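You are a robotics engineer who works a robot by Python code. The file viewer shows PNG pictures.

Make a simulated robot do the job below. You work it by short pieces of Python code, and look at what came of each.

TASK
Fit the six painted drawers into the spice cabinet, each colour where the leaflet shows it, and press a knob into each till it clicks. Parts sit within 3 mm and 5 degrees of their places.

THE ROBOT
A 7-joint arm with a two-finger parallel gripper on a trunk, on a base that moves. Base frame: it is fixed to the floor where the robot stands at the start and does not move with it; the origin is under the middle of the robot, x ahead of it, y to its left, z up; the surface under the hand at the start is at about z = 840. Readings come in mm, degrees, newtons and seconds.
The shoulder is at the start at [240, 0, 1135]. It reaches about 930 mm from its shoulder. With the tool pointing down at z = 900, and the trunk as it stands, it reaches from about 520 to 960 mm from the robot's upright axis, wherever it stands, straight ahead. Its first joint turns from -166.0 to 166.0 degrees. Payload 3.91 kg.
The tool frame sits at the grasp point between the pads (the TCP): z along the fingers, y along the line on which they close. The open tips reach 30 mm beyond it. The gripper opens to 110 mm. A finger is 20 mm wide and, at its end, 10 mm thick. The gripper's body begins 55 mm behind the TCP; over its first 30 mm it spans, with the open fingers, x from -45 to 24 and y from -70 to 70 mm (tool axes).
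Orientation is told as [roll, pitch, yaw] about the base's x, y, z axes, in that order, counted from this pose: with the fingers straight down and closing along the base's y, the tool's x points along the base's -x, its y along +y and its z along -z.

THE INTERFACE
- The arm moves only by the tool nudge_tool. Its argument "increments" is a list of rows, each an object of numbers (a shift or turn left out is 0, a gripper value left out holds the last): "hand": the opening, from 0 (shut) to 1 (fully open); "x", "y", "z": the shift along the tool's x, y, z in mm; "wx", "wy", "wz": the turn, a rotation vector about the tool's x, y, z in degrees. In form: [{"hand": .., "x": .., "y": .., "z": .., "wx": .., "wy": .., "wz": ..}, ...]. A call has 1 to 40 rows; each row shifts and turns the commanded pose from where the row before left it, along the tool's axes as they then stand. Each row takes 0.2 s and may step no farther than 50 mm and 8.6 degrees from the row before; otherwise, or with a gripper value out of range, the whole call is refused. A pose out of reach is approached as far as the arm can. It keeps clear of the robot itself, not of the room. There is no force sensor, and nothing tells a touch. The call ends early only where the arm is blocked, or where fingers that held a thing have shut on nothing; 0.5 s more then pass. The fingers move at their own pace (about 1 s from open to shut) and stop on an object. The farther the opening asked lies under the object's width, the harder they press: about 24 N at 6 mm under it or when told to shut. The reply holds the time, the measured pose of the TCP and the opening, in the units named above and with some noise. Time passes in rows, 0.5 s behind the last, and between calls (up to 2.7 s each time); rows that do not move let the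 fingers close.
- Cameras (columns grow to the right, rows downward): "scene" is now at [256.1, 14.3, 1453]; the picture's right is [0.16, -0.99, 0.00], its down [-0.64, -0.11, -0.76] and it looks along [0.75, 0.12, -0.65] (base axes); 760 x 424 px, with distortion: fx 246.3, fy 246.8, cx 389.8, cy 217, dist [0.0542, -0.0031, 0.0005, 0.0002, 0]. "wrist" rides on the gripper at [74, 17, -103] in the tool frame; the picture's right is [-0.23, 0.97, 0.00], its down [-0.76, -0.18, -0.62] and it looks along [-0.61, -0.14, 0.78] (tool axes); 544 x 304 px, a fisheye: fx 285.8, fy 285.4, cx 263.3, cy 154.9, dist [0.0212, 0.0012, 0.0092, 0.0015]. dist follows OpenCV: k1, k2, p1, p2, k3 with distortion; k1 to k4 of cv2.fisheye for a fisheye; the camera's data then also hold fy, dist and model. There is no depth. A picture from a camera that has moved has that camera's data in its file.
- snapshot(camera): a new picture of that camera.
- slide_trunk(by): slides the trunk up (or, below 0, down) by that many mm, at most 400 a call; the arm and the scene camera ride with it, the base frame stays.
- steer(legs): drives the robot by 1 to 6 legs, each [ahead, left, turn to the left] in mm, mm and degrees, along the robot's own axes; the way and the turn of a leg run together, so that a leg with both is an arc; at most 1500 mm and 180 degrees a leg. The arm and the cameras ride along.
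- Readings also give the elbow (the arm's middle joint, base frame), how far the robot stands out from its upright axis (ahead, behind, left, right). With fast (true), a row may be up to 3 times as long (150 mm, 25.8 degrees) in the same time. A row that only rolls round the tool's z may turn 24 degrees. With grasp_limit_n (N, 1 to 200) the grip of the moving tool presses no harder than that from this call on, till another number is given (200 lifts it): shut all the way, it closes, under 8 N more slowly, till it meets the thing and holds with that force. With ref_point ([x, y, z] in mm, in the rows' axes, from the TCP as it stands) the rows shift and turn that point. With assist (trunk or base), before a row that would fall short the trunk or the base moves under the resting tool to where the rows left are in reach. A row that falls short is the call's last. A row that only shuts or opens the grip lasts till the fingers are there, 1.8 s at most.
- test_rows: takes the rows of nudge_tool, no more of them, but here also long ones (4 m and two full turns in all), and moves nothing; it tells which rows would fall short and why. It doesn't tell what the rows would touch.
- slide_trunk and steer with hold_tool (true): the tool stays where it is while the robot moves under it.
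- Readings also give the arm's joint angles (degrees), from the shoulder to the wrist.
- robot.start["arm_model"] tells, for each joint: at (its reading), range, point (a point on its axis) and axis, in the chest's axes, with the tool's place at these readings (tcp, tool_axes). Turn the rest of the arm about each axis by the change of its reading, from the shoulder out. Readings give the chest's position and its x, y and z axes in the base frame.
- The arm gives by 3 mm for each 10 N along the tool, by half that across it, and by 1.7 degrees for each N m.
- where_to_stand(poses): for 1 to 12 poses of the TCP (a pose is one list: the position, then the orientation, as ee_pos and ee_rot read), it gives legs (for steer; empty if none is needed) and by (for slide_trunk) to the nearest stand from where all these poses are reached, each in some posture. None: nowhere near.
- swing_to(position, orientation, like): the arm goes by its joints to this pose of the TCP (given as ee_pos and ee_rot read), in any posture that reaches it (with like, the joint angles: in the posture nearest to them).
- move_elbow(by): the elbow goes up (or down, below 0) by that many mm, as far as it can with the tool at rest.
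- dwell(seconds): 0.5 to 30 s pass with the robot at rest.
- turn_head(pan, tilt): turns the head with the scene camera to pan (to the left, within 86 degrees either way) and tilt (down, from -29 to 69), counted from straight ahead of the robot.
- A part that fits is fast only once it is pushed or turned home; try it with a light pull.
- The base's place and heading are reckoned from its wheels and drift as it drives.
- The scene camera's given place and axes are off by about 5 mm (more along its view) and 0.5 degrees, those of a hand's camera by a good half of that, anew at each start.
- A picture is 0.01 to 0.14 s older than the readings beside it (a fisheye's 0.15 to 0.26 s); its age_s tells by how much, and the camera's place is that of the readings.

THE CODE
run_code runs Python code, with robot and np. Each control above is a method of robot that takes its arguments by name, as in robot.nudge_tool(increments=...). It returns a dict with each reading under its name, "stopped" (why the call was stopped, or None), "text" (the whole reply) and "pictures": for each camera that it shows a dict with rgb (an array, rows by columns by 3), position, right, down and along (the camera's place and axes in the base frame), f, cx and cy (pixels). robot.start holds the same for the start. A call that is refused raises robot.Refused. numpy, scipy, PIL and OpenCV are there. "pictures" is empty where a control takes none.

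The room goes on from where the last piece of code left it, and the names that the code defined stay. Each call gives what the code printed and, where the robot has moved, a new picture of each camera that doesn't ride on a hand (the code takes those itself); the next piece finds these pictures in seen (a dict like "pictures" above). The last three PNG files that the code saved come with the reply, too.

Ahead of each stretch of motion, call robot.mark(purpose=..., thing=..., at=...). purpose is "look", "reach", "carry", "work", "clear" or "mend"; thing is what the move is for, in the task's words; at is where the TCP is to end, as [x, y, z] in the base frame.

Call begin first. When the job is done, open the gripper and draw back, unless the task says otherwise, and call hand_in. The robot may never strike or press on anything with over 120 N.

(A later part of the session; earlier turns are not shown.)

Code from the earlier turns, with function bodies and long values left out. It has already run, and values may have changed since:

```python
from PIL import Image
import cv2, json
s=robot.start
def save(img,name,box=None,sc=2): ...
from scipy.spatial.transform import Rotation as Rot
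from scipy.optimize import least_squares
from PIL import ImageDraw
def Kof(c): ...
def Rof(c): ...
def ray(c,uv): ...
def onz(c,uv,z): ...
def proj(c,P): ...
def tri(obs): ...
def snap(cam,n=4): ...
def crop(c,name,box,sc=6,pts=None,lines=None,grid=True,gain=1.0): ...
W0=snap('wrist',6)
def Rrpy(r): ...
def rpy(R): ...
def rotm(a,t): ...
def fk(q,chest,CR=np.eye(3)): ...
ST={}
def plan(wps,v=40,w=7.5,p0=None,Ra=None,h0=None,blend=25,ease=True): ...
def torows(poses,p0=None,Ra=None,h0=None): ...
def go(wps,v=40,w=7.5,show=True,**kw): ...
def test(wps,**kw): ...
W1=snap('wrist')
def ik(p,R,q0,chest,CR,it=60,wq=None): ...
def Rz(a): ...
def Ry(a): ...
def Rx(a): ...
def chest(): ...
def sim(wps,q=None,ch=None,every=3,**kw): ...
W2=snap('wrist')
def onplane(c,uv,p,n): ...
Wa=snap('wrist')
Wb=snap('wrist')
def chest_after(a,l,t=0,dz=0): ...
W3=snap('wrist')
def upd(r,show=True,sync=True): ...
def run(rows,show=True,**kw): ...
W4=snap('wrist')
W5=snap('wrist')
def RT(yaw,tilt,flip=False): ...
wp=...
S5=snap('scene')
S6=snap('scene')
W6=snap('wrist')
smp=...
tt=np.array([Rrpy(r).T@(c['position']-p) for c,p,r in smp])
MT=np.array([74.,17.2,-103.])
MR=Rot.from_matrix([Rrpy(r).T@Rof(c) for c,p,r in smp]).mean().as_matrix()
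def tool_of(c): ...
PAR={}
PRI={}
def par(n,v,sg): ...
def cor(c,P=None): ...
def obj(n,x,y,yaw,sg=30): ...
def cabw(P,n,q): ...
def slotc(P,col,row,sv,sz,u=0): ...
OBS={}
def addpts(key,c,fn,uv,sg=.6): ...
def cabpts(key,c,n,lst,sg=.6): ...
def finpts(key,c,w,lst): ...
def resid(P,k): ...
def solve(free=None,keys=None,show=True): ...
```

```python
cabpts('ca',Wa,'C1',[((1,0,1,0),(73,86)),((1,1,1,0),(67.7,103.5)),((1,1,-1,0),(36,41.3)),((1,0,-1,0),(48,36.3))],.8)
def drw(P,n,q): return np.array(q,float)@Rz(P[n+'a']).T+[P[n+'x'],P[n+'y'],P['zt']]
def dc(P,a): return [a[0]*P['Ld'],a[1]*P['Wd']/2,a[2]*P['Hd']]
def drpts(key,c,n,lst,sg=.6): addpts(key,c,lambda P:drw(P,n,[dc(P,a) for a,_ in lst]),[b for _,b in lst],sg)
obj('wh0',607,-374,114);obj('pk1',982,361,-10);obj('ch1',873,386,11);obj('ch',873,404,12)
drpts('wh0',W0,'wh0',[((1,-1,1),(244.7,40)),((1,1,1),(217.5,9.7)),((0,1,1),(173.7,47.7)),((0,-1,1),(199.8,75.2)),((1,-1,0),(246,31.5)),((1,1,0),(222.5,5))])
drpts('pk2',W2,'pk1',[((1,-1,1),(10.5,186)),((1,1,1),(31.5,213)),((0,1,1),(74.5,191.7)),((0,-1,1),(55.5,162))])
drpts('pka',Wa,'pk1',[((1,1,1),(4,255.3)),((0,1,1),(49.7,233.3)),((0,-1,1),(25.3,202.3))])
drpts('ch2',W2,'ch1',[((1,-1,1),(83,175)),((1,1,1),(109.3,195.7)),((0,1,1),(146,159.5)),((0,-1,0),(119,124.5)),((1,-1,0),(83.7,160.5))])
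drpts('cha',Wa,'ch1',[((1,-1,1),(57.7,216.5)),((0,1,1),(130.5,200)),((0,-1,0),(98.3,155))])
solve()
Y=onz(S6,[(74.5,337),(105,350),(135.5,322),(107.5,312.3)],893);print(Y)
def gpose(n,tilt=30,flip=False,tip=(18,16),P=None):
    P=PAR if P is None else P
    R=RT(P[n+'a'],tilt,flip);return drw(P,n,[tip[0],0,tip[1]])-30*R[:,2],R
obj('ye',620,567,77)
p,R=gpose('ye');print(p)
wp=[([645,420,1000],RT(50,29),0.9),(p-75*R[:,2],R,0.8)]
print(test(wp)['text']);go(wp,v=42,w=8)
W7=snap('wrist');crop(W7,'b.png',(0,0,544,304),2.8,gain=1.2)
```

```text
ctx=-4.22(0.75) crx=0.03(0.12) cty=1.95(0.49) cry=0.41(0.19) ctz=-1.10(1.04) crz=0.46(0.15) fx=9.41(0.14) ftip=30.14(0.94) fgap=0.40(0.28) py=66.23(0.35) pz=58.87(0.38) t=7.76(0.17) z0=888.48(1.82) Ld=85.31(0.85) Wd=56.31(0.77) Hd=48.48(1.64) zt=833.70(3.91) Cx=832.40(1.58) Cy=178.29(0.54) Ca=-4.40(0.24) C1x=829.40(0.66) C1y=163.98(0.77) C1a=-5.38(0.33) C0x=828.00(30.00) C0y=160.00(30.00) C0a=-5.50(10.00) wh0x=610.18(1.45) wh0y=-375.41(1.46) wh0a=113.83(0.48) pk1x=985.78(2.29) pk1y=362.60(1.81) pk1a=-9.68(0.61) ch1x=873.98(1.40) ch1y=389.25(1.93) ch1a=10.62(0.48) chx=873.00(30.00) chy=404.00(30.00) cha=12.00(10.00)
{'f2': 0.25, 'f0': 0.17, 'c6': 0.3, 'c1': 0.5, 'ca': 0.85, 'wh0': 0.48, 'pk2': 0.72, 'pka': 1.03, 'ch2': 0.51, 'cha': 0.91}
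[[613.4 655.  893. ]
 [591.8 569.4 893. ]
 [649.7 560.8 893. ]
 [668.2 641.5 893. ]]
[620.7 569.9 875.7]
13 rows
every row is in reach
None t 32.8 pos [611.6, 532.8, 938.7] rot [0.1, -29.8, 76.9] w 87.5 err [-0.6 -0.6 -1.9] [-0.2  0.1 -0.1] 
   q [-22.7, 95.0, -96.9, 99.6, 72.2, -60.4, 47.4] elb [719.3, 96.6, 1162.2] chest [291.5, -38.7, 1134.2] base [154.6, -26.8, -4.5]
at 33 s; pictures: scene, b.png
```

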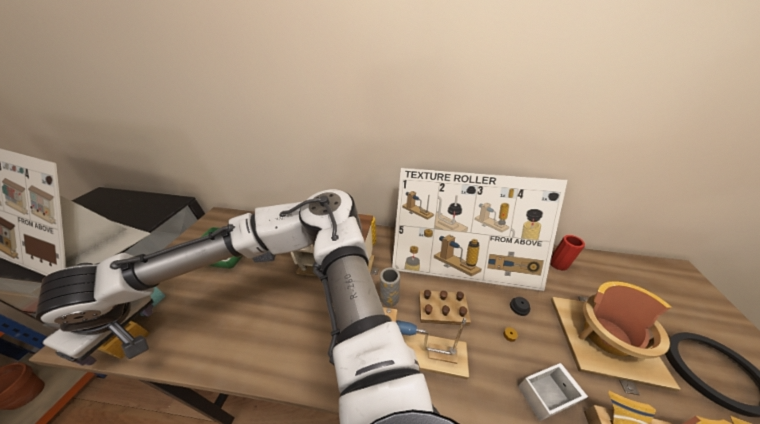

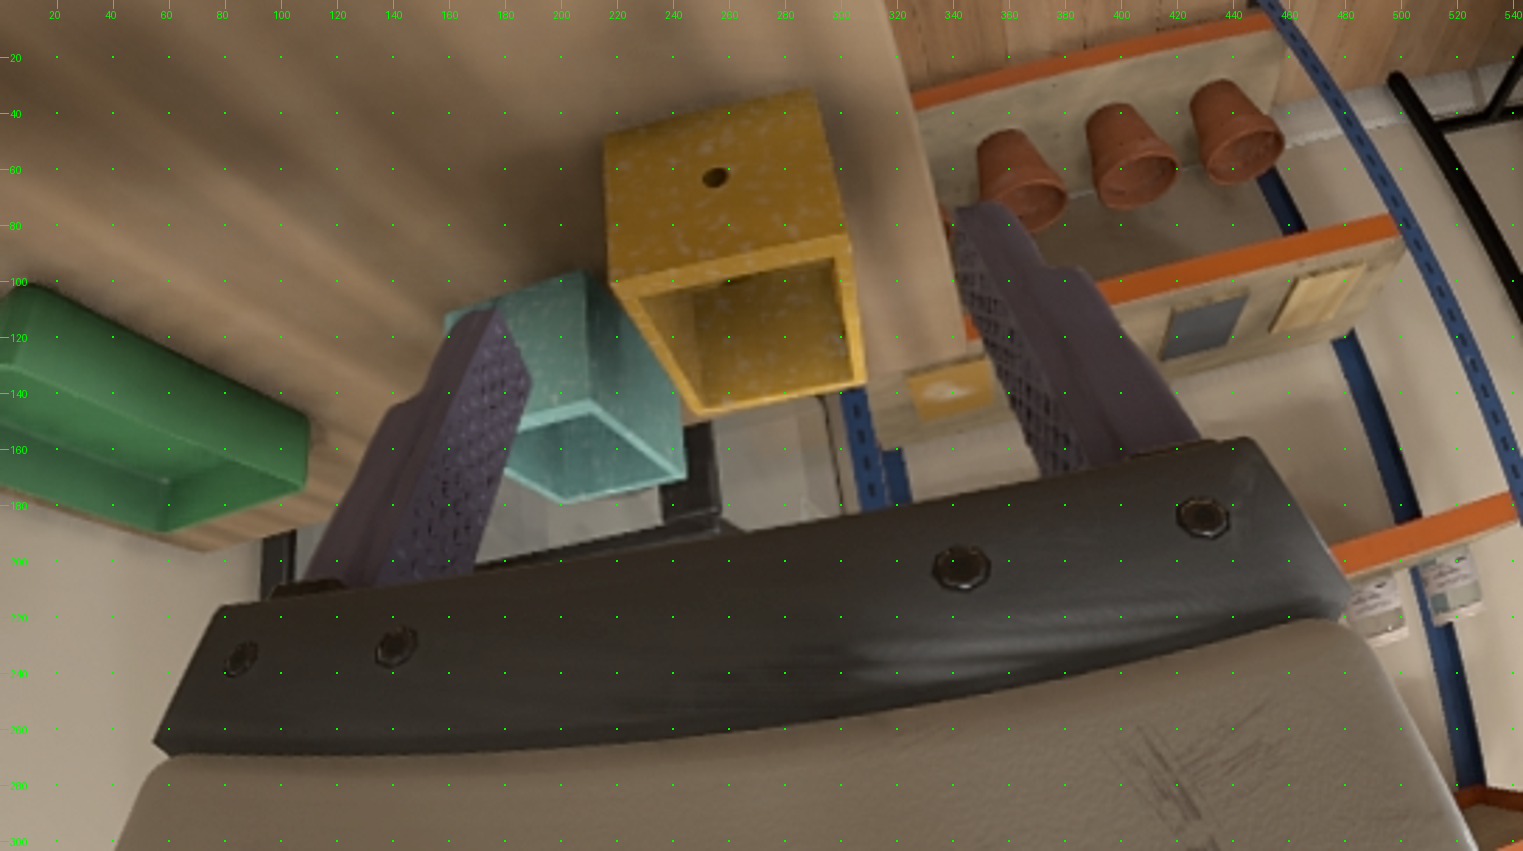

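```python
from scipy.ndimage import map_coordinates, gaussian_filter
BODY=np.zeros((304,544),np.uint8);cv2.fillPoly(BODY,[np.array([(38,303),(51,263),(75,209),(150,200),(300,180),(440,150),(468,146),(497,202),(490,228),(532,303)],np.int32)],1)
def hitbox(o,X,bx):
    """True where the segment o->X passes through box (p,R,lo,hi)"""
    p,R,lo,hi=bx;a=(o-p)@R;d=(X-p)@R-a;d=np.where(abs(d)<1e-9,1e-9,d)
    t1=(np.array(lo)-a)/d;t2=(np.array(hi)-a)/d
    tn=np.minimum(t1,t2).max(1);tf=np.maximum(t1,t2).min(1)
    return (tn<tf)&(tn<1)&(tf>0)
def finboxes(c,w):
    p,R=tool_of(c);h=w/2-1
    return [(p,R,(-11.5,h,-60),(11.5,h+13,32)),(p,R,(-11.5,-h-13,-60),(11.5,-h,32)),(p,R,(-11.5,h,-60),(11.5,h+19,6)),(p,R,(-11.5,-h-19,-60),(11.5,-h,6))]
def measure(key,c,segfn,occ,rng=3,step=3,thr=3.0,sg=.5,mask=None):
    cc=cor(c);S=np.array(segfn(PAR));idx=[];ts=[]
    for i,(a,b) in enumerate(S):
        uv=proj(cc,[a,b]);l=np.linalg.norm(uv[0]-uv[1])
        if l<8: continue
        for t in np.linspace(3.5/l,1-3.5/l,max(2,min(30,int(l/step)))): idx.append(i);ts.append(t)
    idx=np.array(idx);ts=np.array(ts);X=S[idx,0]+(S[idx,1]-S[idx,0])*ts[:,None]
    uv=proj(cc,X);tg=proj(cc,X+(S[idx,1]-S[idx,0])*.01)-uv;tg/=np.linalg.norm(tg,axis=1,keepdims=True);nn=np.c_[-tg[:,1],tg[:,0]]
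    ok=(uv[:,0]>4)&(uv[:,0]<539)&(uv[:,1]>4)&(uv[:,1]<299)
    ui=np.clip(uv.round().astype(int),0,[543,303]);ok&=BODY[ui[:,1],ui[:,0]]==0
    for bx in occ: ok&=~hitbox(cc['position'],X,bx)
    if mask is not None: ok&=mask(uv)
    if '_g' not in c: c['_g']=gaussian_filter(c['rgb'].astype(float),(.5,.5,0))
    ds=np.arange(-rng-.5,rng+.51,.25);keep=[];M=[]
    for j in np.where(ok)[0]:
        G=uv[j]+ds[:,None,None]*nn[j]+np.array([-1.5,-.5,.5,1.5])[None,:,None]*tg[j]
        pr=np.stack([map_coordinates(c['_g'][...,k],[G[...,1],G[...,0]],order=1,mode='nearest').mean(1) for k in range(3)],1)
        g=np.linalg.norm(pr[4:]-pr[:-4],axis=1)/1.73;dd=ds[2:-2];m=(g*np.exp(-.5*(dd/(rng*1.2))**2)).argmax()
        while 0<m<len(g)-1 and max(g[m-1],g[m+1])>g[m]: m+=1 if g[m+1]>g[m-1] else -1
        if g[m]<thr or m in(0,len(g)-1): continue
        lo,hi=max(0,m-3),min(len(g),m+4);wg=np.maximum(g[lo:hi]-.6*g[m],0)
        keep.append(j);M.append(uv[j]+nn[j]*(wg@dd[lo:hi])/wg.sum())
    keep=np.array(keep);ii,tt=idx[keep],ts[keep]
    def fn(P):
        S=np.array(segfn(P));return S[ii,0]+(S[ii,1]-S[ii,0])*tt[:,None]
    OBS[key]=(c,fn,np.array(M),nn[keep],sg);return len(keep)
par('tf',9,2);par('tw',4,1);par('tb',4,1)
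def dsegs(P,inner=True):
    L,W,H=P['Ld'],P['Wd']/2,P['Hd'];S=[]
    for z in(0,H): S+=[[(0,-W,z),(0,W,z)],[(L,-W,z),(L,W,z)],[(0,-W,z),(L,-W,z)],[(0,W,z),(L,W,z)]]
    S+=[[(u,v,0),(u,v,H)] for u in(0,L) for v in(-W,W)]
    a,b,w=P['tf'],L-P['tb'],W-P['tw']
    if inner:S+=[[(a,-w,H),(a,w,H)],[(b,-w,H),(b,w,H)],[(a,-w,H),(b,-w,H)],[(a,w,H),(b,w,H)]]
    return np.array(S,float)
def dframe(P,n): return np.array([P[n+'x'],P[n+'y'],P['zt']]),Rz(P[n+'a'])
def dbox(fr,m=-.3): return (fr[0],fr[1],(-m,-PAR['Wd']/2-m,-m),(PAR['Ld']+m,PAR['Wd']/2+m,PAR['Hd']+m))
def mdrawer(key,c,n,w,rng=3,occ=(),frame=dframe,**kw):
    def sf(P):
        p,R=frame(P,n);return dsegs(P)@R.T+p
    return measure(key,c,sf,finboxes(c,w)+[dbox(frame(PAR,n))]+list(occ),rng,**kw)
def csegs(P,floors=True,skip=()):
    S=[]
    for col in(-1,0,1):
        for row in(0,1):
            if (col,row) in skip: continue
            q=lambda a,b:slotc(P,col,row,a,b)
            S+=[[q(-1,1),q(1,1)],[q(-1,0),q(-1,1)],[q(1,0),q(1,1)]]+([[q(-1,0),q(1,0)]] if floors else [])
    V=1.5*P['py']+P['t']/2;t=P['t'];Z=2*P['pz']
    return np.array(S+[[(0,-V,-t),(0,V,-t)],[(0,-V,-t),(0,-V,Z)],[(0,V,-t),(0,V,Z)]],float)
def mcab(key,c,w,n='C',rng=2,occ=(),floors=True,skip=(),**kw): return measure(key,c,lambda P:cabw(P,n,csegs(P,floors,skip)),finboxes(c,w)+list(occ),rng,**kw)
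def show(c,name,keys,box=(0,0,544,304),sc=2.8,gain=1.2,extra=None,pts=None):
    x0,y0,x1,y1=box;img=(255*(c['rgb']/255.)**(1/gain)).astype(np.uint8)
    im=Image.fromarray(img).crop(box);im=im.resize((int(im.width*sc),int(im.height*sc)),Image.BICUBIC);d=ImageDraw.Draw(im);T=lambda u,v:((u-x0+.5)*sc,(v-y0+.5)*sc)
    for k in keys:
        for u,v in proj(cor(c),OBS[k][1](PAR)): X,Y=T(u,v);d.ellipse([X-1.2,Y-1.2,X+1.2,Y+1.2],fill=(255,0,255))
        for u,v in OBS[k][2]: X,Y=T(u,v);d.ellipse([X-1,Y-1,X+1,Y+1],fill=(0,255,0))
    if extra is not None:
        for a,b in extra: d.line([T(*q) for q in proj(cor(c),np.linspace(a,b,10))],fill=(0,255,255))
    if pts is not None:
        for u,v in proj(cor(c),pts): X,Y=T(u,v);d.ellipse([X-1.2,Y-1.2,X+1.2,Y+1.2],fill=(0,255,255))
    im.save(name)
obj('te',719,607,83)
drpts('ye7',W7,'ye',[((0,-1,0),(215,48.5)),((0,1,0),(289,30.5)),((0,-1,1),(217,99.5)),((0,1,1),(303,82.5)),((1,-1,1),(248,148.5)),((1,1,1),(308.5,136.5))])
drpts('te7',W7,'te',[((0,1,0),(208,95.5)),((0,1,1),(210,143)),((1,-1,1),(200.5,179.5)),((1,1,1),(244.5,170.5))])
pose=lambda n:[n+'x',n+'y',n+'a']
solve(pose('ye')+pose('te')+['zt','Hd','Ld','Wd'],['ye7','te7'])
drpts('ch6',W6,'ch',[((0,-1,0),(407.5,37)),((0,1,0),(444,26.5)),((0,1,1),(460.5,50)),((1,-1,1),(422,96.5))]);solve(pose('ch'),['ch6'])
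PRI['zt']=(840,3)
for rng in(3,2):
    mdrawer('ye7',W7,'ye',87.5,rng);mdrawer('te7',W7,'te',87.5,rng,[dbox(dframe(PAR,'ye'),2)]);mcab('c6e',W6,110,rng=2);mdrawer('ch6',W6,'ch',110,rng)
    mdrawer('pk2',W2,'pk1',55,rng);mdrawer('pka',Wa,'pk1',3,rng);mdrawer('ch2',W2,'ch1',55,rng);mdrawer('cha',Wa,'ch1',3,rng);mdrawer('wh0',W0,'wh0',110,rng)
    solve(show=rng==2)
show(W7,'a.png',['ye7','te7'],(150,15,350,190),6);show(W6,'b.png',['c6e','ch6'],(150,15,480,200),4.5)
```

```text
yex=620.77(1.07) yey=564.97(2.69) yea=76.25(0.32) tex=713.87(2.88) tey=603.16(3.50) tea=82.74(0.50) zt=840.95(2.95) Hd=47.41(1.05) Ld=81.84(1.76) Wd=55.22(1.12)
{'ye7': 0.45, 'te7': 0.41}
chx=870.02(0.73) chy=399.17(0.59) cha=9.64(0.72)
{'ch6': 0.62}
ctx=-3.64(0.45) crx=-0.10(0.06) cty=1.29(0.36) cry=0.39(0.06) ctz=0.15(1.37) crz=0.09(0.12) fx=9.53(0.15) ftip=32.09(1.53) fgap=0.58(0.27) py=65.97(0.28) pz=58.49(0.26) t=7.78(0.07) z0=888.34(1.54) Ld=82.00(0.20) Wd=56.17(0.12) Hd=48.52(0.16) zt=837.67(1.25) Cx=831.91(1.33) Cy=179.24(0.37) Ca=-4.12(0.15) C1x=827.85(0.69) C1y=165.28(0.62) C1a=-5.48(0.35) C0x=828.00(30.00) C0y=160.00(30.00) C0a=-5.50(10.00) wh0x=609.55(0.47) wh0y=-373.15(0.47) wh0a=113.64(0.24) pk1x=981.68(1.02) pk1y=364.19(0.78) pk1a=-9.52(0.22) ch1x=870.02(0.95) ch1y=389.51(0.62) ch1a=10.86(0.22) chx=871.85(0.67) chy=401.25(0.42) cha=10.55(0.24) yex=621.13(0.27) yey=566.89(0.78) yea=76.83(0.16) tf=8.78(0.11) tw=4.06(0.06) tb=0.29(0.18) tex=714.47(0.41) tey=605.52(0.90) tea=83.36(0.21)
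{'c6': 0.32, 'c1': 0.6, 'ca': 0.9, 'wh0': 0.37, 'pk2': 0.4, 'pka': 0.59, 'ch2': 0.41, 'cha': 0.67, 'ye7': 0.35, 'te7': 0.45, 'ch6': 0.36, 'c6e': 0.32}
at 33 s; pictures: a.png, b.png
```

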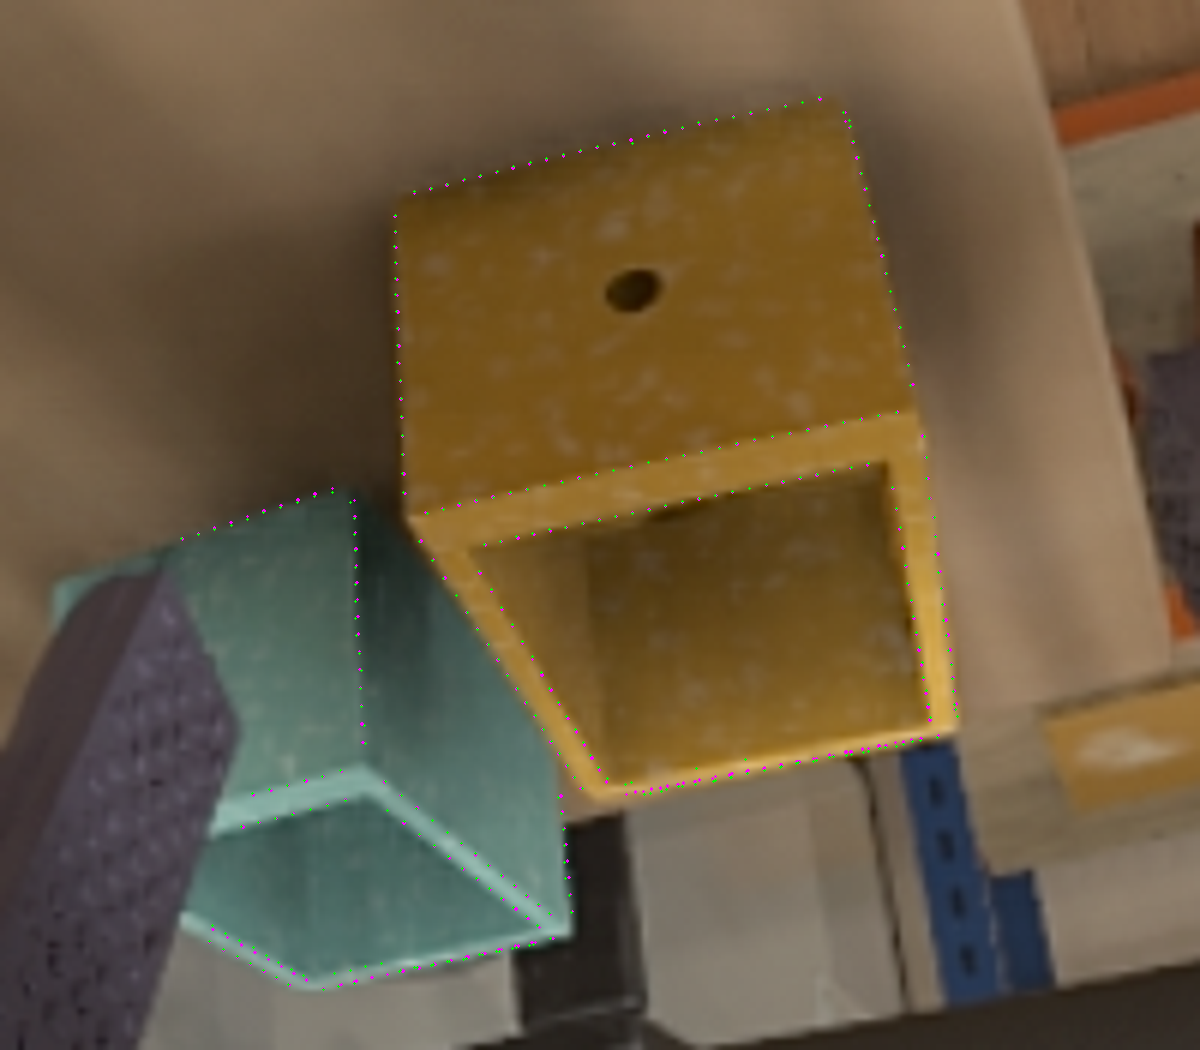

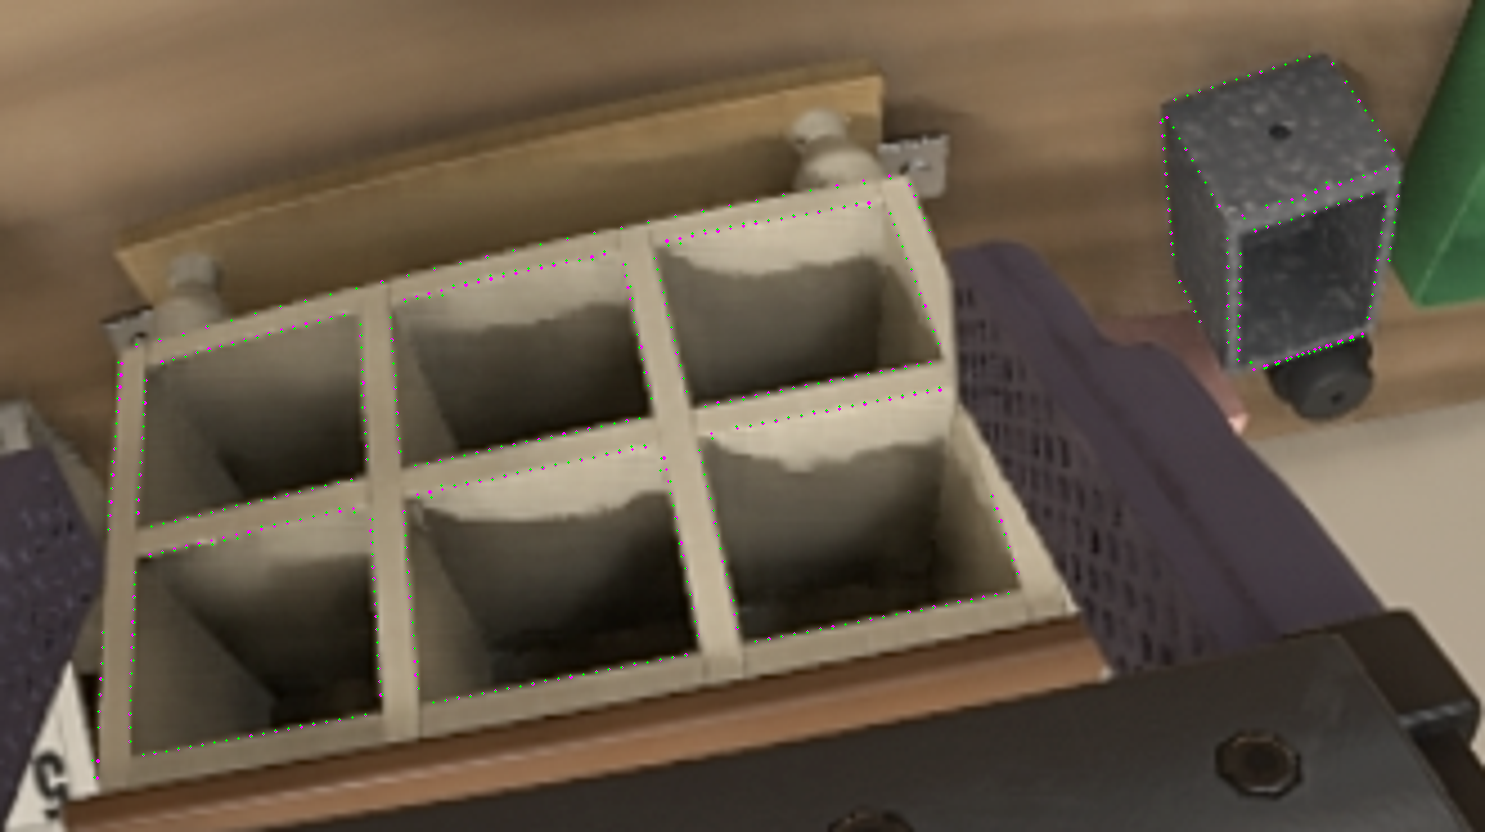

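```python
def dsegs(P,inner=True):
    L,W,H=P['Ld'],P['Wd']/2,P['Hd'];S=[]
    for z in(0,H): S+=[[(0,-W,z),(0,W,z)],[(L,-W,z),(L,W,z)],[(0,-W,z),(L,-W,z)],[(0,W,z),(L,W,z)]]
    S+=[[(u,v,0),(u,v,H)] for u in(0,L) for v in(-W,W)]
    a,b,w=P['tf'],L-4,W-P['tw']
    if inner:S+=[[(a,-w,H),(a,w,H)],[(a,-w,H),(b,-w,H)],[(a,w,H),(b,w,H)]]
    return np.array(S,float)
for k in('tb','C0x','C0y','C0a'):PAR.pop(k)
p,R=gpose('ye');go([(p,R,0.7)],v=28)
W8=snap('wrist');w8=ST['w'];print(tool_of(W8)[0])
run([{'hand':0.0}])
W9=snap('wrist');print(tool_of(W9)[0])
mdrawer('ye7',W7,'ye',87.5,2);mdrawer('te7',W7,'te',87.5,2,[dbox(dframe(PAR,'ye'),2)]);mdrawer('ch6',W6,'ch',110,2)
mdrawer('pk2',W2,'pk1',55,2);mdrawer('pka',Wa,'pk1',3,2);mdrawer('ch2',W2,'ch1',55,2);mdrawer('cha',Wa,'ch1',3,2);mdrawer('wh0',W0,'wh0',110,2)
for rng in(5,2):
    mdrawer('ye8',W8,'ye',w8,rng);solve(show=rng==2)
show(W8,'a.png',['ye8'],(120,40,420,240),4.5);show(W9,'b.png',[],(120,40,420,240),4.5,extra=drw(PAR,'ye',dsegs(PAR)))
```

```text
None t 34.2 pos [622.0, 567.2, 876.9] rot [0.1, -29.8, 76.7] w 76.5 err [ 0.2 -2.6 -2.8] [-0.2  0.1 -0.1] 
   q [-28.3, 89.8, -101.2, 89.4, 69.2, -55.7, 44.6] elb [708.7, 127.7, 1125.8] chest [291.9, -38.6, 1132.6] base [154.6, -26.8, -4.5]
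[621.1 568.2 878. ]
None t 35.2 pos [622.1, 567.2, 877.0] rot [0.1, -29.8, 76.7] w 56.3 err [ 0.3 -2.6 -2.7] [-0.2  0.1 -0.1] 
   q [-28.3, 89.8, -101.2, 89.5, 69.1, -55.7, 44.6] elb [708.7, 127.7, 1125.8] chest [291.9, -38.6, 1132.6] base [154.6, -26.8, -4.5]
[621.3 568.2 878.1]
ctx=-2.88(0.43) crx=-0.26(0.04) cty=0.59(0.25) cry=0.08(0.05) ctz=0.25(1.22) crz=-0.11(0.09) fx=9.57(0.15) ftip=31.72(1.37) fgap=0.52(0.26) py=65.75(0.27) pz=58.09(0.25) t=7.73(0.07) z0=890.11(1.44) Ld=82.05(0.20) Wd=55.75(0.11) Hd=47.43(0.14) zt=839.81(1.08) Cx=831.57(1.30) Cy=179.84(0.31) Ca=-3.94(0.13) C1x=827.95(0.63) C1y=166.30(0.51) C1a=-5.11(0.33) wh0x=611.24(0.45) wh0y=-372.11(0.33) wh0a=113.83(0.24) pk1x=980.78(0.80) pk1y=365.39(0.65) pk1a=-9.40(0.23) ch1x=869.47(0.76) ch1y=390.84(0.54) ch1a=10.79(0.22) chx=871.46(0.60) chy=401.74(0.35) cha=10.93(0.24) yex=620.73(0.25) yey=566.32(0.68) yea=76.96(0.14) tf=8.71(0.11) tw=3.86(0.06) tex=713.58(0.33) tey=605.07(0.78) tea=83.38(0.18)
{'c1': 0.49, 'ca': 0.78, 'wh0': 0.41, 'pk2': 0.41, 'pka': 0.65, 'ch2': 0.37, 'cha': 0.68, 'ye7': 0.43, 'te7': 0.27, 'ch6': 0.39, 'c6e': 0.32, 'ye8': 0.85}
at 35 s; pictures: scene, a.png, b.png
```

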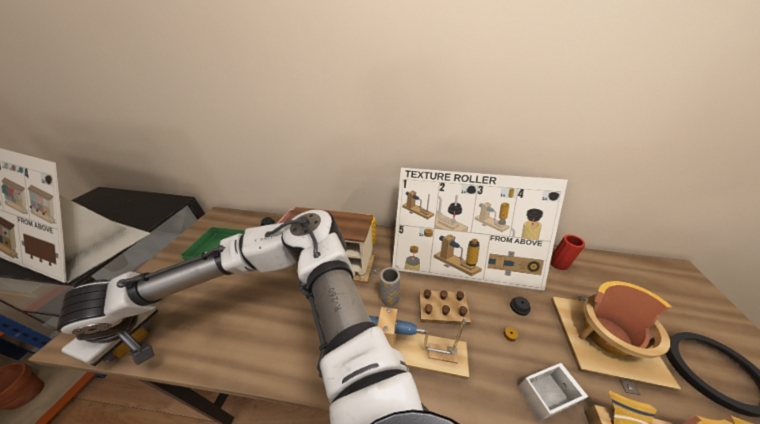

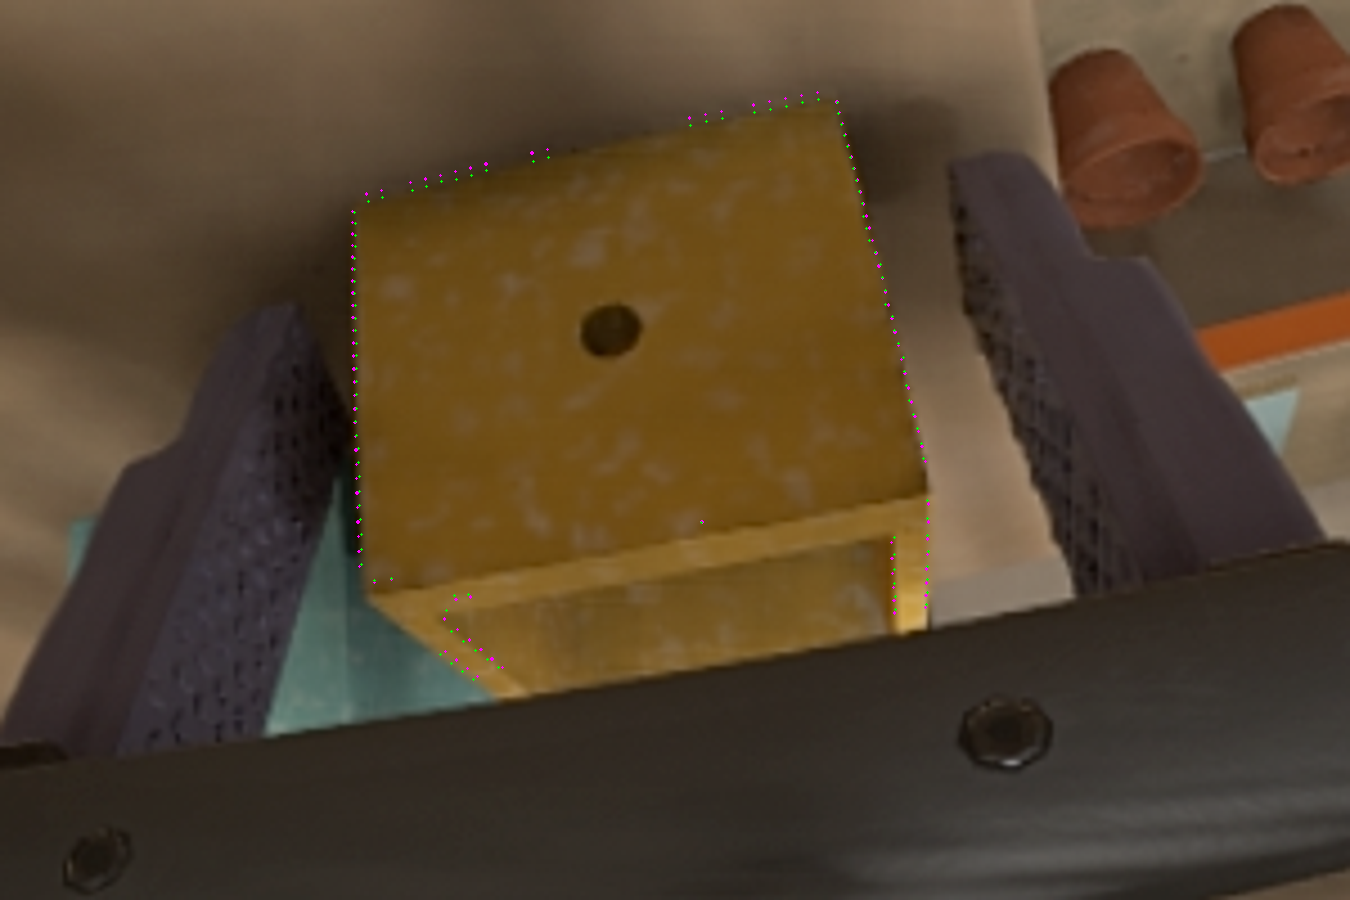

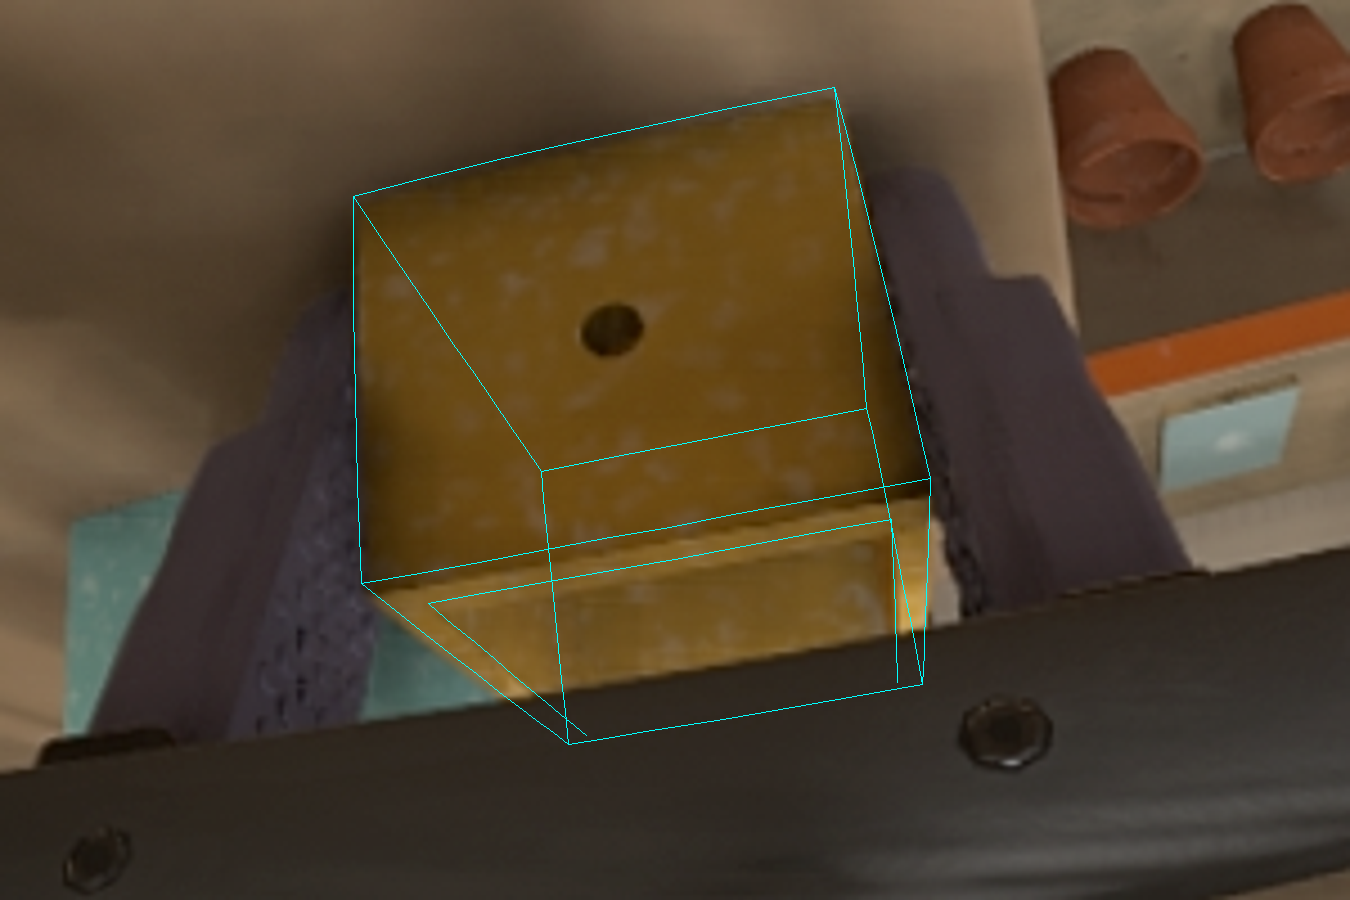

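```python
def cor(c,P=None):
    P=PAR if P is None else P
    p,R=toolP(c,P);d={k:c[k] for k in('rgb','f','fy','cx','cy','dist','model')};M=R@rv(P['crx'],P['cry'],P['crz'])@MR
    d['position']=p+R@(MT+[P['ctx'],P['cty'],P['ctz']]);d['right'],d['down'],d['along']=M.T;return d
def rv(a,b,c):
    v=np.radians([a,b,c]);t=np.linalg.norm(v)
    return np.eye(3) if t<1e-14 else rotm(v/t,t)
def toolP(c,P=None):
    P=PAR if P is None else P
    if '_t' not in c: c['_t']=tool_of(c)
    p,R=c['_t'];n=c.get('_n')
    return (p,R) if n is None else (p+[P[n+k] for k in('_x','_y','_z')],rv(*[P[n+k] for k in('_a','_b','_c')])@R)
def nuis(c,n):
    c['_n']=n
    for k in('_x','_y','_z'):par(n+k,0,.6)
    for k in('_a','_b','_c'):par(n+k,0,.1)
    return vw(c)
vw=lambda c:[c['_n']+k for k in('_x','_y','_z','_a','_b','_c')]
def finpts(key,c,w,lst):
    def fn(P):
        p,R=toolP(c,P);return np.array([[a*P['fx'],b*(w/2+P['fgap']),P['ftip']] for a,b,_ in lst])@R.T+p
    addpts(key,c,fn,[x[2] for x in lst],.4)
class Spy(dict):
    def __getitem__(s,k): s.used.add(k);return dict.__getitem__(s,k)
def solve(free=None,keys=None,show=True,it=8):
    keys=list(OBS) if keys is None else keys;dep={}
    for k in keys:
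        sp=Spy(PAR);sp.used=set();resid(sp,k);dep[k]=sp.used
    free=[n for n in PAR if any(n in d for d in dep.values())] if free is None else list(free);ix={n:i for i,n in enumerate(free)}
    for _ in range(it):
        H=np.diag([1/PRI[n][1]**2 for n in free]);g=np.array([(PAR[n]-PRI[n][0])/PRI[n][1]**2 for n in free])
        for k in keys:
            ns=[n for n in dep[k] if n in ix]
            if not ns: continue
            r=resid(PAR,k);J=np.zeros((len(r),len(ns)));P=dict(PAR)
            for j,n in enumerate(ns): P[n]+=1e-3;J[:,j]=(resid(P,k)-r)/1e-3;P[n]=PAR[n]
            w=1/np.sqrt(1+r**2) if _<it//2 else 1/(1+(r/1.5)**2)
            if OBS[k][3] is not None: w=w*min(1,40/len(r))
            ii=[ix[n] for n in ns];H[np.ix_(ii,ii)]+=J.T@(J*w[:,None]);g[ii]+=J.T@(w*r)
        dx=np.linalg.solve(H,-g)
        for n,d in zip(free,dx):PAR[n]+=d
    if show:
        sd=np.sqrt(np.diag(np.linalg.inv(H)))
        print(' '.join('%s=%.2f(%.2f)'%(n,PAR[n],e) for n,e in zip(free,sd) if ('_' not in n and (show is True or any(n.startswith(x) for x in show)))))
        print({k:round(float(np.sqrt(np.mean(resid(PAR,k)**2))*OBS[k][4]),2) for k in keys[-8:]})
for c,n in[(W0,'W0'),(W1,'W1'),(W2,'W2'),(Wa,'Wa'),(W6,'W6'),(W7,'W7'),(W8,'W8')]:nuis(c,n)
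W9['_n']='W8';W9['_t']=tool_of(W8)
finpts('f2',W2,55,[(1,-1,(204.5,101.8)),(-1,-1,(216,131)),(1,1,(308.7,79.5))])
finpts('f0',W0,110,[(1,-1,(160,114)),(-1,-1,(172.7,140)),(1,1,(360.8,70)),(-1,1,(362.7,101.5))])
PRI['Wd']=(56.2,.4)
drpts('ye8',W8,'ye',[((0,-1,0),(198.5,85.5)),((0,1,0),(305,61)),((0,-1,1),(200.7,172)),((0,1,1),(326,149.3))]);solve(show=False)
for i in range(2): mdrawer('ye8',W8,'ye',w8,2);mdrawer('ye7',W7,'ye',87.5,2);solve(show=i==1)
for c in(W0,W1,W2,Wa,W6,W7,W8):print(c['_n'],np.round([PAR[k] for k in vw(c)],2).tolist(),tool_of(c)[0])
p,R=toolP(W8);fp,fR=dframe(PAR,'ye');print('drawer in tool',R.T@(fp-p),Rot.from_matrix(fR.T@R@RT(0,30).T).as_rotvec(degrees=True))
```

```text
ctx=-3.52(0.49) crx=-0.07(0.10) cty=1.41(0.41) cry=0.14(0.11) ctz=-0.70(1.00) crz=0.25(0.12) fx=9.45(0.11) ftip=30.24(0.91) fgap=0.38(0.24) py=66.01(0.39) pz=58.46(0.38) t=7.74(0.14) z0=889.51(1.69) Ld=81.58(0.34) Wd=55.95(0.20) Hd=48.11(0.22) zt=840.53(1.03) Cx=832.08(1.74) Cy=178.75(0.78) Ca=-4.21(0.22) C1x=829.91(0.80) C1y=165.16(0.80) C1a=-5.06(0.32) wh0x=610.24(1.11) wh0y=-373.25(1.07) wh0a=113.44(0.40) pk1x=982.29(1.17) pk1y=363.70(1.05) pk1a=-9.83(0.32) ch1x=870.99(0.98) ch1y=389.56(0.96) ch1a=10.47(0.31) chx=871.32(1.43) chy=399.74(1.08) cha=10.51(0.39) yex=621.00(0.52) yey=566.61(0.87) yea=76.63(0.24) tf=8.78(0.15) tw=4.02(0.11) tex=714.26(0.73) tey=605.18(1.04) tea=83.20(0.30)
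{'pka': 0.62, 'ch2': 0.29, 'cha': 0.63, 'ye7': 0.29, 'te7': 0.26, 'ch6': 0.33, 'c6e': 0.33, 'ye8': 0.29}
W0 [-0.0, -0.0, -0.01, -0.02, 0.03, -0.0] [ 572.5 -252.3 1178.1]
W1 [0.07, 0.05, 0.15, 0.02, -0.04, -0.01] [ 678.2 -108.5 1178.3]
W2 [-0.37, -0.02, 0.12, -0.0, 0.04, -0.0] [ 776.6  284.5 1175.9]
Wa [0.3, -0.04, 0.13, 0.05, -0.02, 0.01] [ 741.   289.5 1096.5]
W6 [-0.0, -0.0, -0.35, -0.03, 0.04, -0.0] [ 709.1  199.1 1042.3]
W7 [0.02, 0.68, 0.56, -0.04, -0.0, 0.0] [611.2 532.3 937.7]
W8 [-0.01, -0.68, -0.64, 0.01, -0.01, -0.0] [621.1 568.2 878. ]
drawer in tool [19.1 -0.2 31.5] [0.2 0.2 0.4]
at 35 s; pictures: none, as the robot has not moved
```

```python
NV=[10]
def wsnap():
    c=snap('wrist',3);p,R=tool_of(c);c['_t']=((p+ST['mp'])/2,Rot.from_matrix([R,ST['mR']]).mean().as_matrix());c['w']=ST['w'];c['cmd']=(ST['p'].copy(),ST['R'].copy())
    nuis(c,'W%d'%NV[0]);NV[0]+=1;return c
HELD={}
def hold(n,c):
    """drawer n, standing on the table, is gripped in view c"""
    p,R=toolP(c);fp,fR=dframe(PAR,n);t=R.T@(fp-p);M=R.T@fR
    y=np.array([0,np.sign(M[1,1]),0.]);x=M[:,0]-y*(M[:,0]@y);x/=np.linalg.norm(x)
    HELD[n]=np.stack([x,y,np.cross(x,y)],1);h='h'+n
    par(h+'x',t[0],1);par(h+'y',0,.25);par(h+'z',t[2],1);par(h+'a',0,.15);par(h+'b',0,.25);par(h+'c',0,.15)
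hp=lambda n:['h'+n+k for k in 'xyzabc']
def intool(P,n):
    h='h'+n;return np.array([P[h+'x'],P[h+'y'],P[h+'z']]),HELD[n]@rv(P[h+'a'],P[h+'b'],P[h+'c'])
def hframe(c):
    def f(P,n):
        p,R=toolP(c,P);t,M=intool(P,n);return p+R@t,R@M
    return f
def inspose(n,col,row,u,dz=1.1,dv=0):
    t,M=intool(PAR,n);R=Rz(PAR['Ca'])@M.T
    return cabw(PAR,'C',[u,col*PAR['py']+dv,row*PAR['pz']+dz])-R@t,R
def report(n,c,col,row):
    p,R=hframe(c)(PAR,n);C=Rz(PAR['Ca']);o=cabw(PAR,'C',[0,col*PAR['py'],row*PAR['pz']])
    print('front',(C.T@(p-o)).round(2).tolist(),'back',(C.T@(p+R[:,0]*PAR['Ld']-o)).round(2).tolist(),'rot',Rot.from_matrix(C.T@R).as_rotvec(degrees=True).round(2).tolist(),'play',round(PAR['py']-PAR['t']-PAR['Wd'],2),round(PAR['pz']-PAR['t']-PAR['Hd'],2))
def tocmd(c,p,R):
    """command that brings the true tool to p,R, given the offset seen in view c"""
    tp,tR=toolP(c);cp,cR=c['cmd'];return p+cp-tp,R@tR.T@cR
hold('ye',W8)
p,R=inspose('ye',-1,0,-93);print(p)
robot.mark(purpose='carry',thing='yellow drawer',at=inspose('ye',-1,0,-31)[0].round().tolist())
p0=ST['p'];wp=[(p0+[-3,-12,30],None,None,25),(p0+[10,-90,62],RT(64,30)),([700,160,940],RT(0,30)),(p,R,None,22)]
print(test(wp)['text']);go(wp,v=42,w=8)
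Wi=wsnap();crop(Wi,'a.png',(0,0,544,304),2.8,gain=1.2)
show(Wi,'b.png',[],extra=np.r_[cabw(PAR,'C',csegs(PAR)),dsegs(PAR)@hframe(Wi)(PAR,'ye')[1].T+hframe(Wi)(PAR,'ye')[0]])
```

```text
[735.4 119.7 927.4]
16 rows
every row is in reach
None t 38.9 pos [735.8, 118.5, 928.3] rot [-0.2, -29.7, -3.8] w 56.3 err [ 0.4 -1.2  0.9] [-0.2  0.1  0.3] 
   q [29.8, 100.9, -99.3, 142.1, 61.9, -87.6, 114.9] elb [704.2, -218.5, 1194.5] chest [292.0, -38.6, 1132.6] base [154.6, -26.8, -4.5]
at 39 s; pictures: scene, a.png, b.png
```

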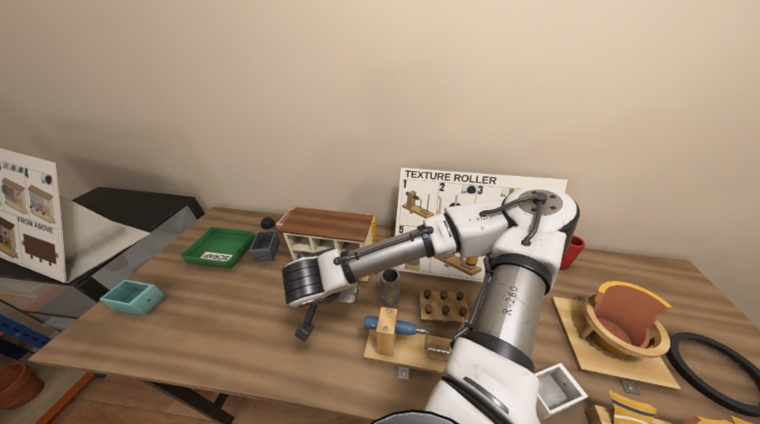

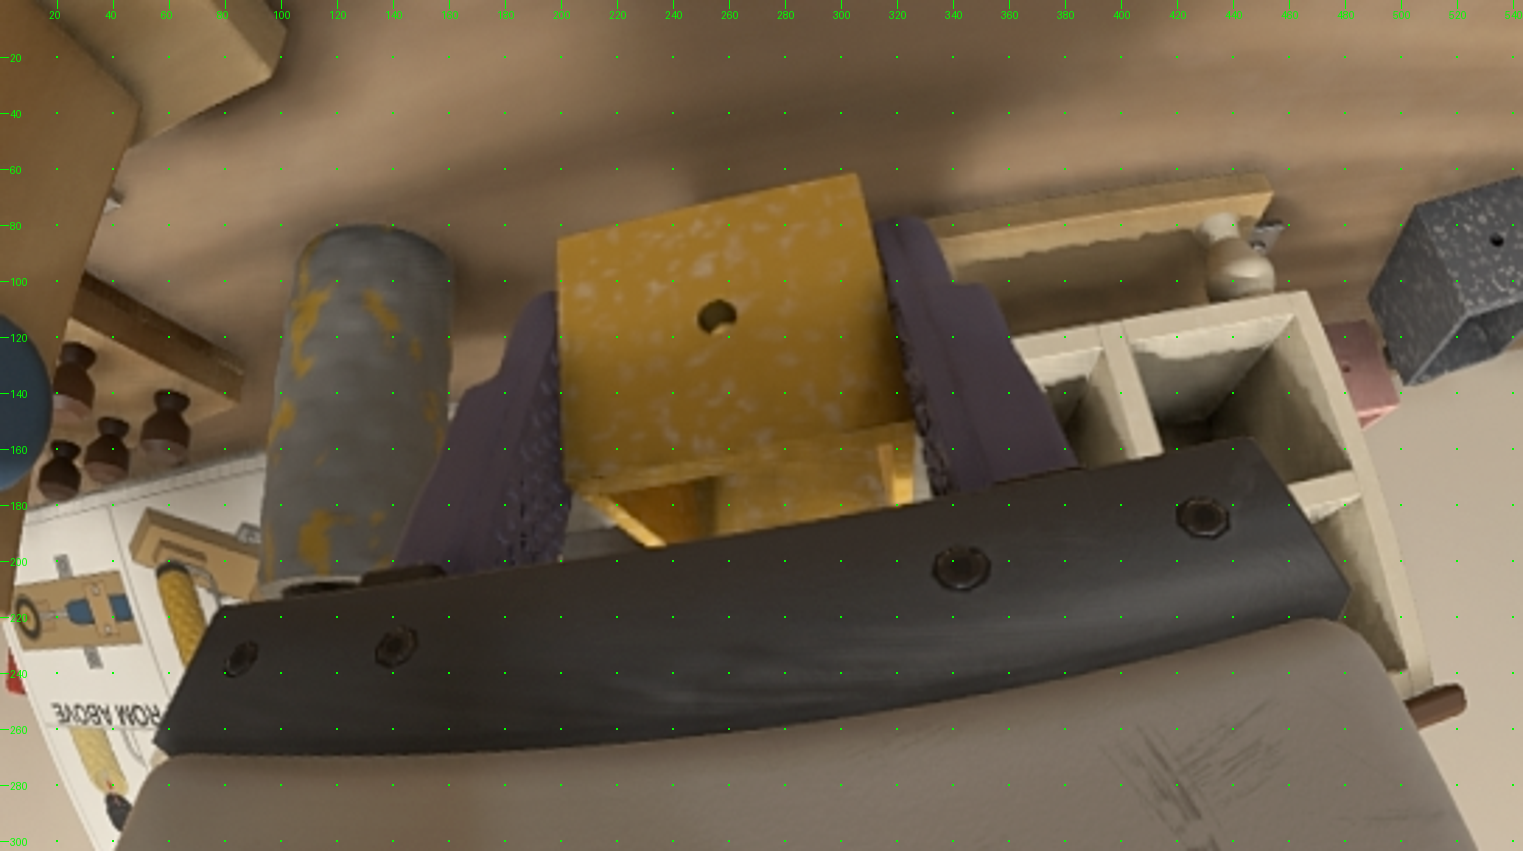

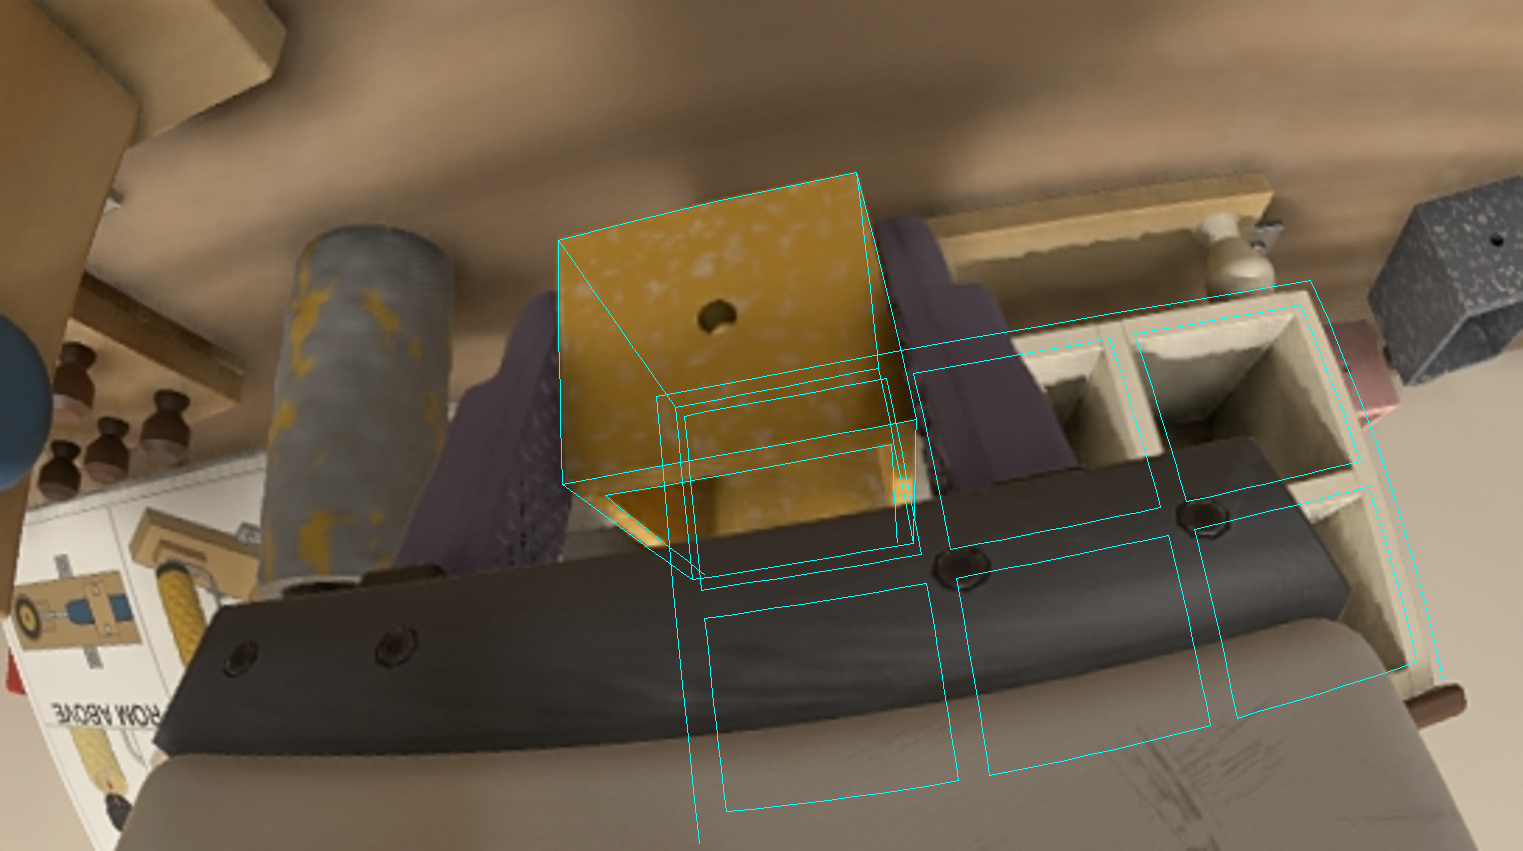

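```python
par('th',7.8,1);par('to',7.8,1);par('tbt',7.8,1)
def slotc(P,col,row,sv,sz,u=0): return [u,col*P['py']+sv*(P['py']-P['t'])/2,row*P['pz']+sz*(P['pz']-P['th'])]
def csegs(P,floors=True,skip=()):
    S=[]
    for col in(-1,0,1):
        for row in(0,1):
            if (col,row) in skip: continue
            q=lambda a,b:slotc(P,col,row,a,b)
            S+=[[q(-1,1),q(1,1)],[q(-1,0),q(-1,1)],[q(1,0),q(1,1)]]+([[q(-1,0),q(1,0)]] if floors else [])
    V=1.5*P['py']-P['t']/2+P['to'];t=P['tbt'];Z=2*P['pz']
    return np.array(S+[[(0,-V,-t),(0,0,-t)],[(0,0,-t),(0,V,-t)],[(0,-V,-t),(0,-V,Z)],[(0,V,-t),(0,V,Z)]],float)
BODYW=BODY.copy();BODYN=np.zeros((304,544),np.uint8);cv2.fillPoly(BODYN,[np.array([(38,303),(51,263),(75,210),(150,200),(300,180),(449,151),(486,209),(484,220),(532,303)],np.int32)],1)
BODY=BODYN
W10=Wi
cabpts('c10',Wi,'C',[((1,0,1,0),(461,112)),((1,0,-1,0),(403,122)),((0,0,1,0),(393,123.5)),((1,0,1,1),(483,168)),((1,1,1,0),(486,176.5))]);solve(show=False)
for rng in(2.5,1.5):
    mcab('c10',Wi,56,rng=rng,occ=[dbox(hframe(Wi)(PAR,'ye'),2)]);mdrawer('ye10',Wi,'ye',58.5,rng,frame=hframe(Wi));mdrawer('ch10',Wi,'ch',56,rng+1);solve(show=rng<2)
report('ye',Wi,-1,0);print(np.round([PAR[k] for k in vw(Wi)],2).tolist(),np.round([PAR[k] for k in vw(W6)],2).tolist())
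show(Wi,'a.png',['c10','ye10','ch10'],(340,50,544,270),6)
crop(Wi,'b.png',(0,100,100,190),12,gain=1.7)
```

```text
ctx=-2.89(0.40) crx=-0.09(0.09) cty=1.38(0.37) cry=-0.02(0.09) ctz=-1.10(0.75) crz=0.22(0.11) fx=9.51(0.11) ftip=30.07(0.76) fgap=0.51(0.21) py=65.79(0.22) pz=57.96(0.22) t=7.89(0.15) z0=891.54(0.76) Ld=81.90(0.33) Wd=56.12(0.17) Hd=48.28(0.18) zt=840.39(0.75) Cx=831.49(0.95) Cy=177.74(0.53) Ca=-4.25(0.21) C1x=829.74(0.71) C1y=165.24(0.76) C1a=-5.06(0.32) wh0x=611.04(1.05) wh0y=-373.42(1.05) wh0a=113.46(0.40) pk1x=983.02(1.09) pk1y=364.02(0.96) pk1a=-9.91(0.31) ch1x=871.53(0.90) ch1y=390.10(0.88) ch1a=10.40(0.31) chx=873.02(1.16) chy=399.34(0.91) cha=10.43(0.28) yex=620.98(0.48) yey=566.53(0.69) yea=76.64(0.23) tf=8.76(0.14) tw=4.01(0.09) tex=714.65(0.68) tey=605.48(0.86) tea=83.18(0.29) hyex=19.19(0.33) hyey=-0.04(0.14) hyez=31.51(0.72) hyea=-0.01(0.12) hyeb=0.08(0.20) hyec=-0.04(0.14) th=7.28(0.21) to=7.59(0.25) tbt=7.15(0.22)
{'ye7': 0.31, 'te7': 0.28, 'ch6': 0.36, 'c6e': 35.39, 'ye8': 0.28, 'c10': 0.18, 'ye10': 0.32, 'ch10': 0.78}
front [-92.32, 0.31, -0.46] back [-10.43, 0.81, -0.62] rot [-0.15, 0.12, 0.34] play 1.78 1.79
[-0.45, 1.11, -0.29, 0.03, -0.05, 0.05] [0.45, -1.11, 0.04, -0.08, 0.02, -0.05]
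at 39 s; pictures: a.png, b.png
```

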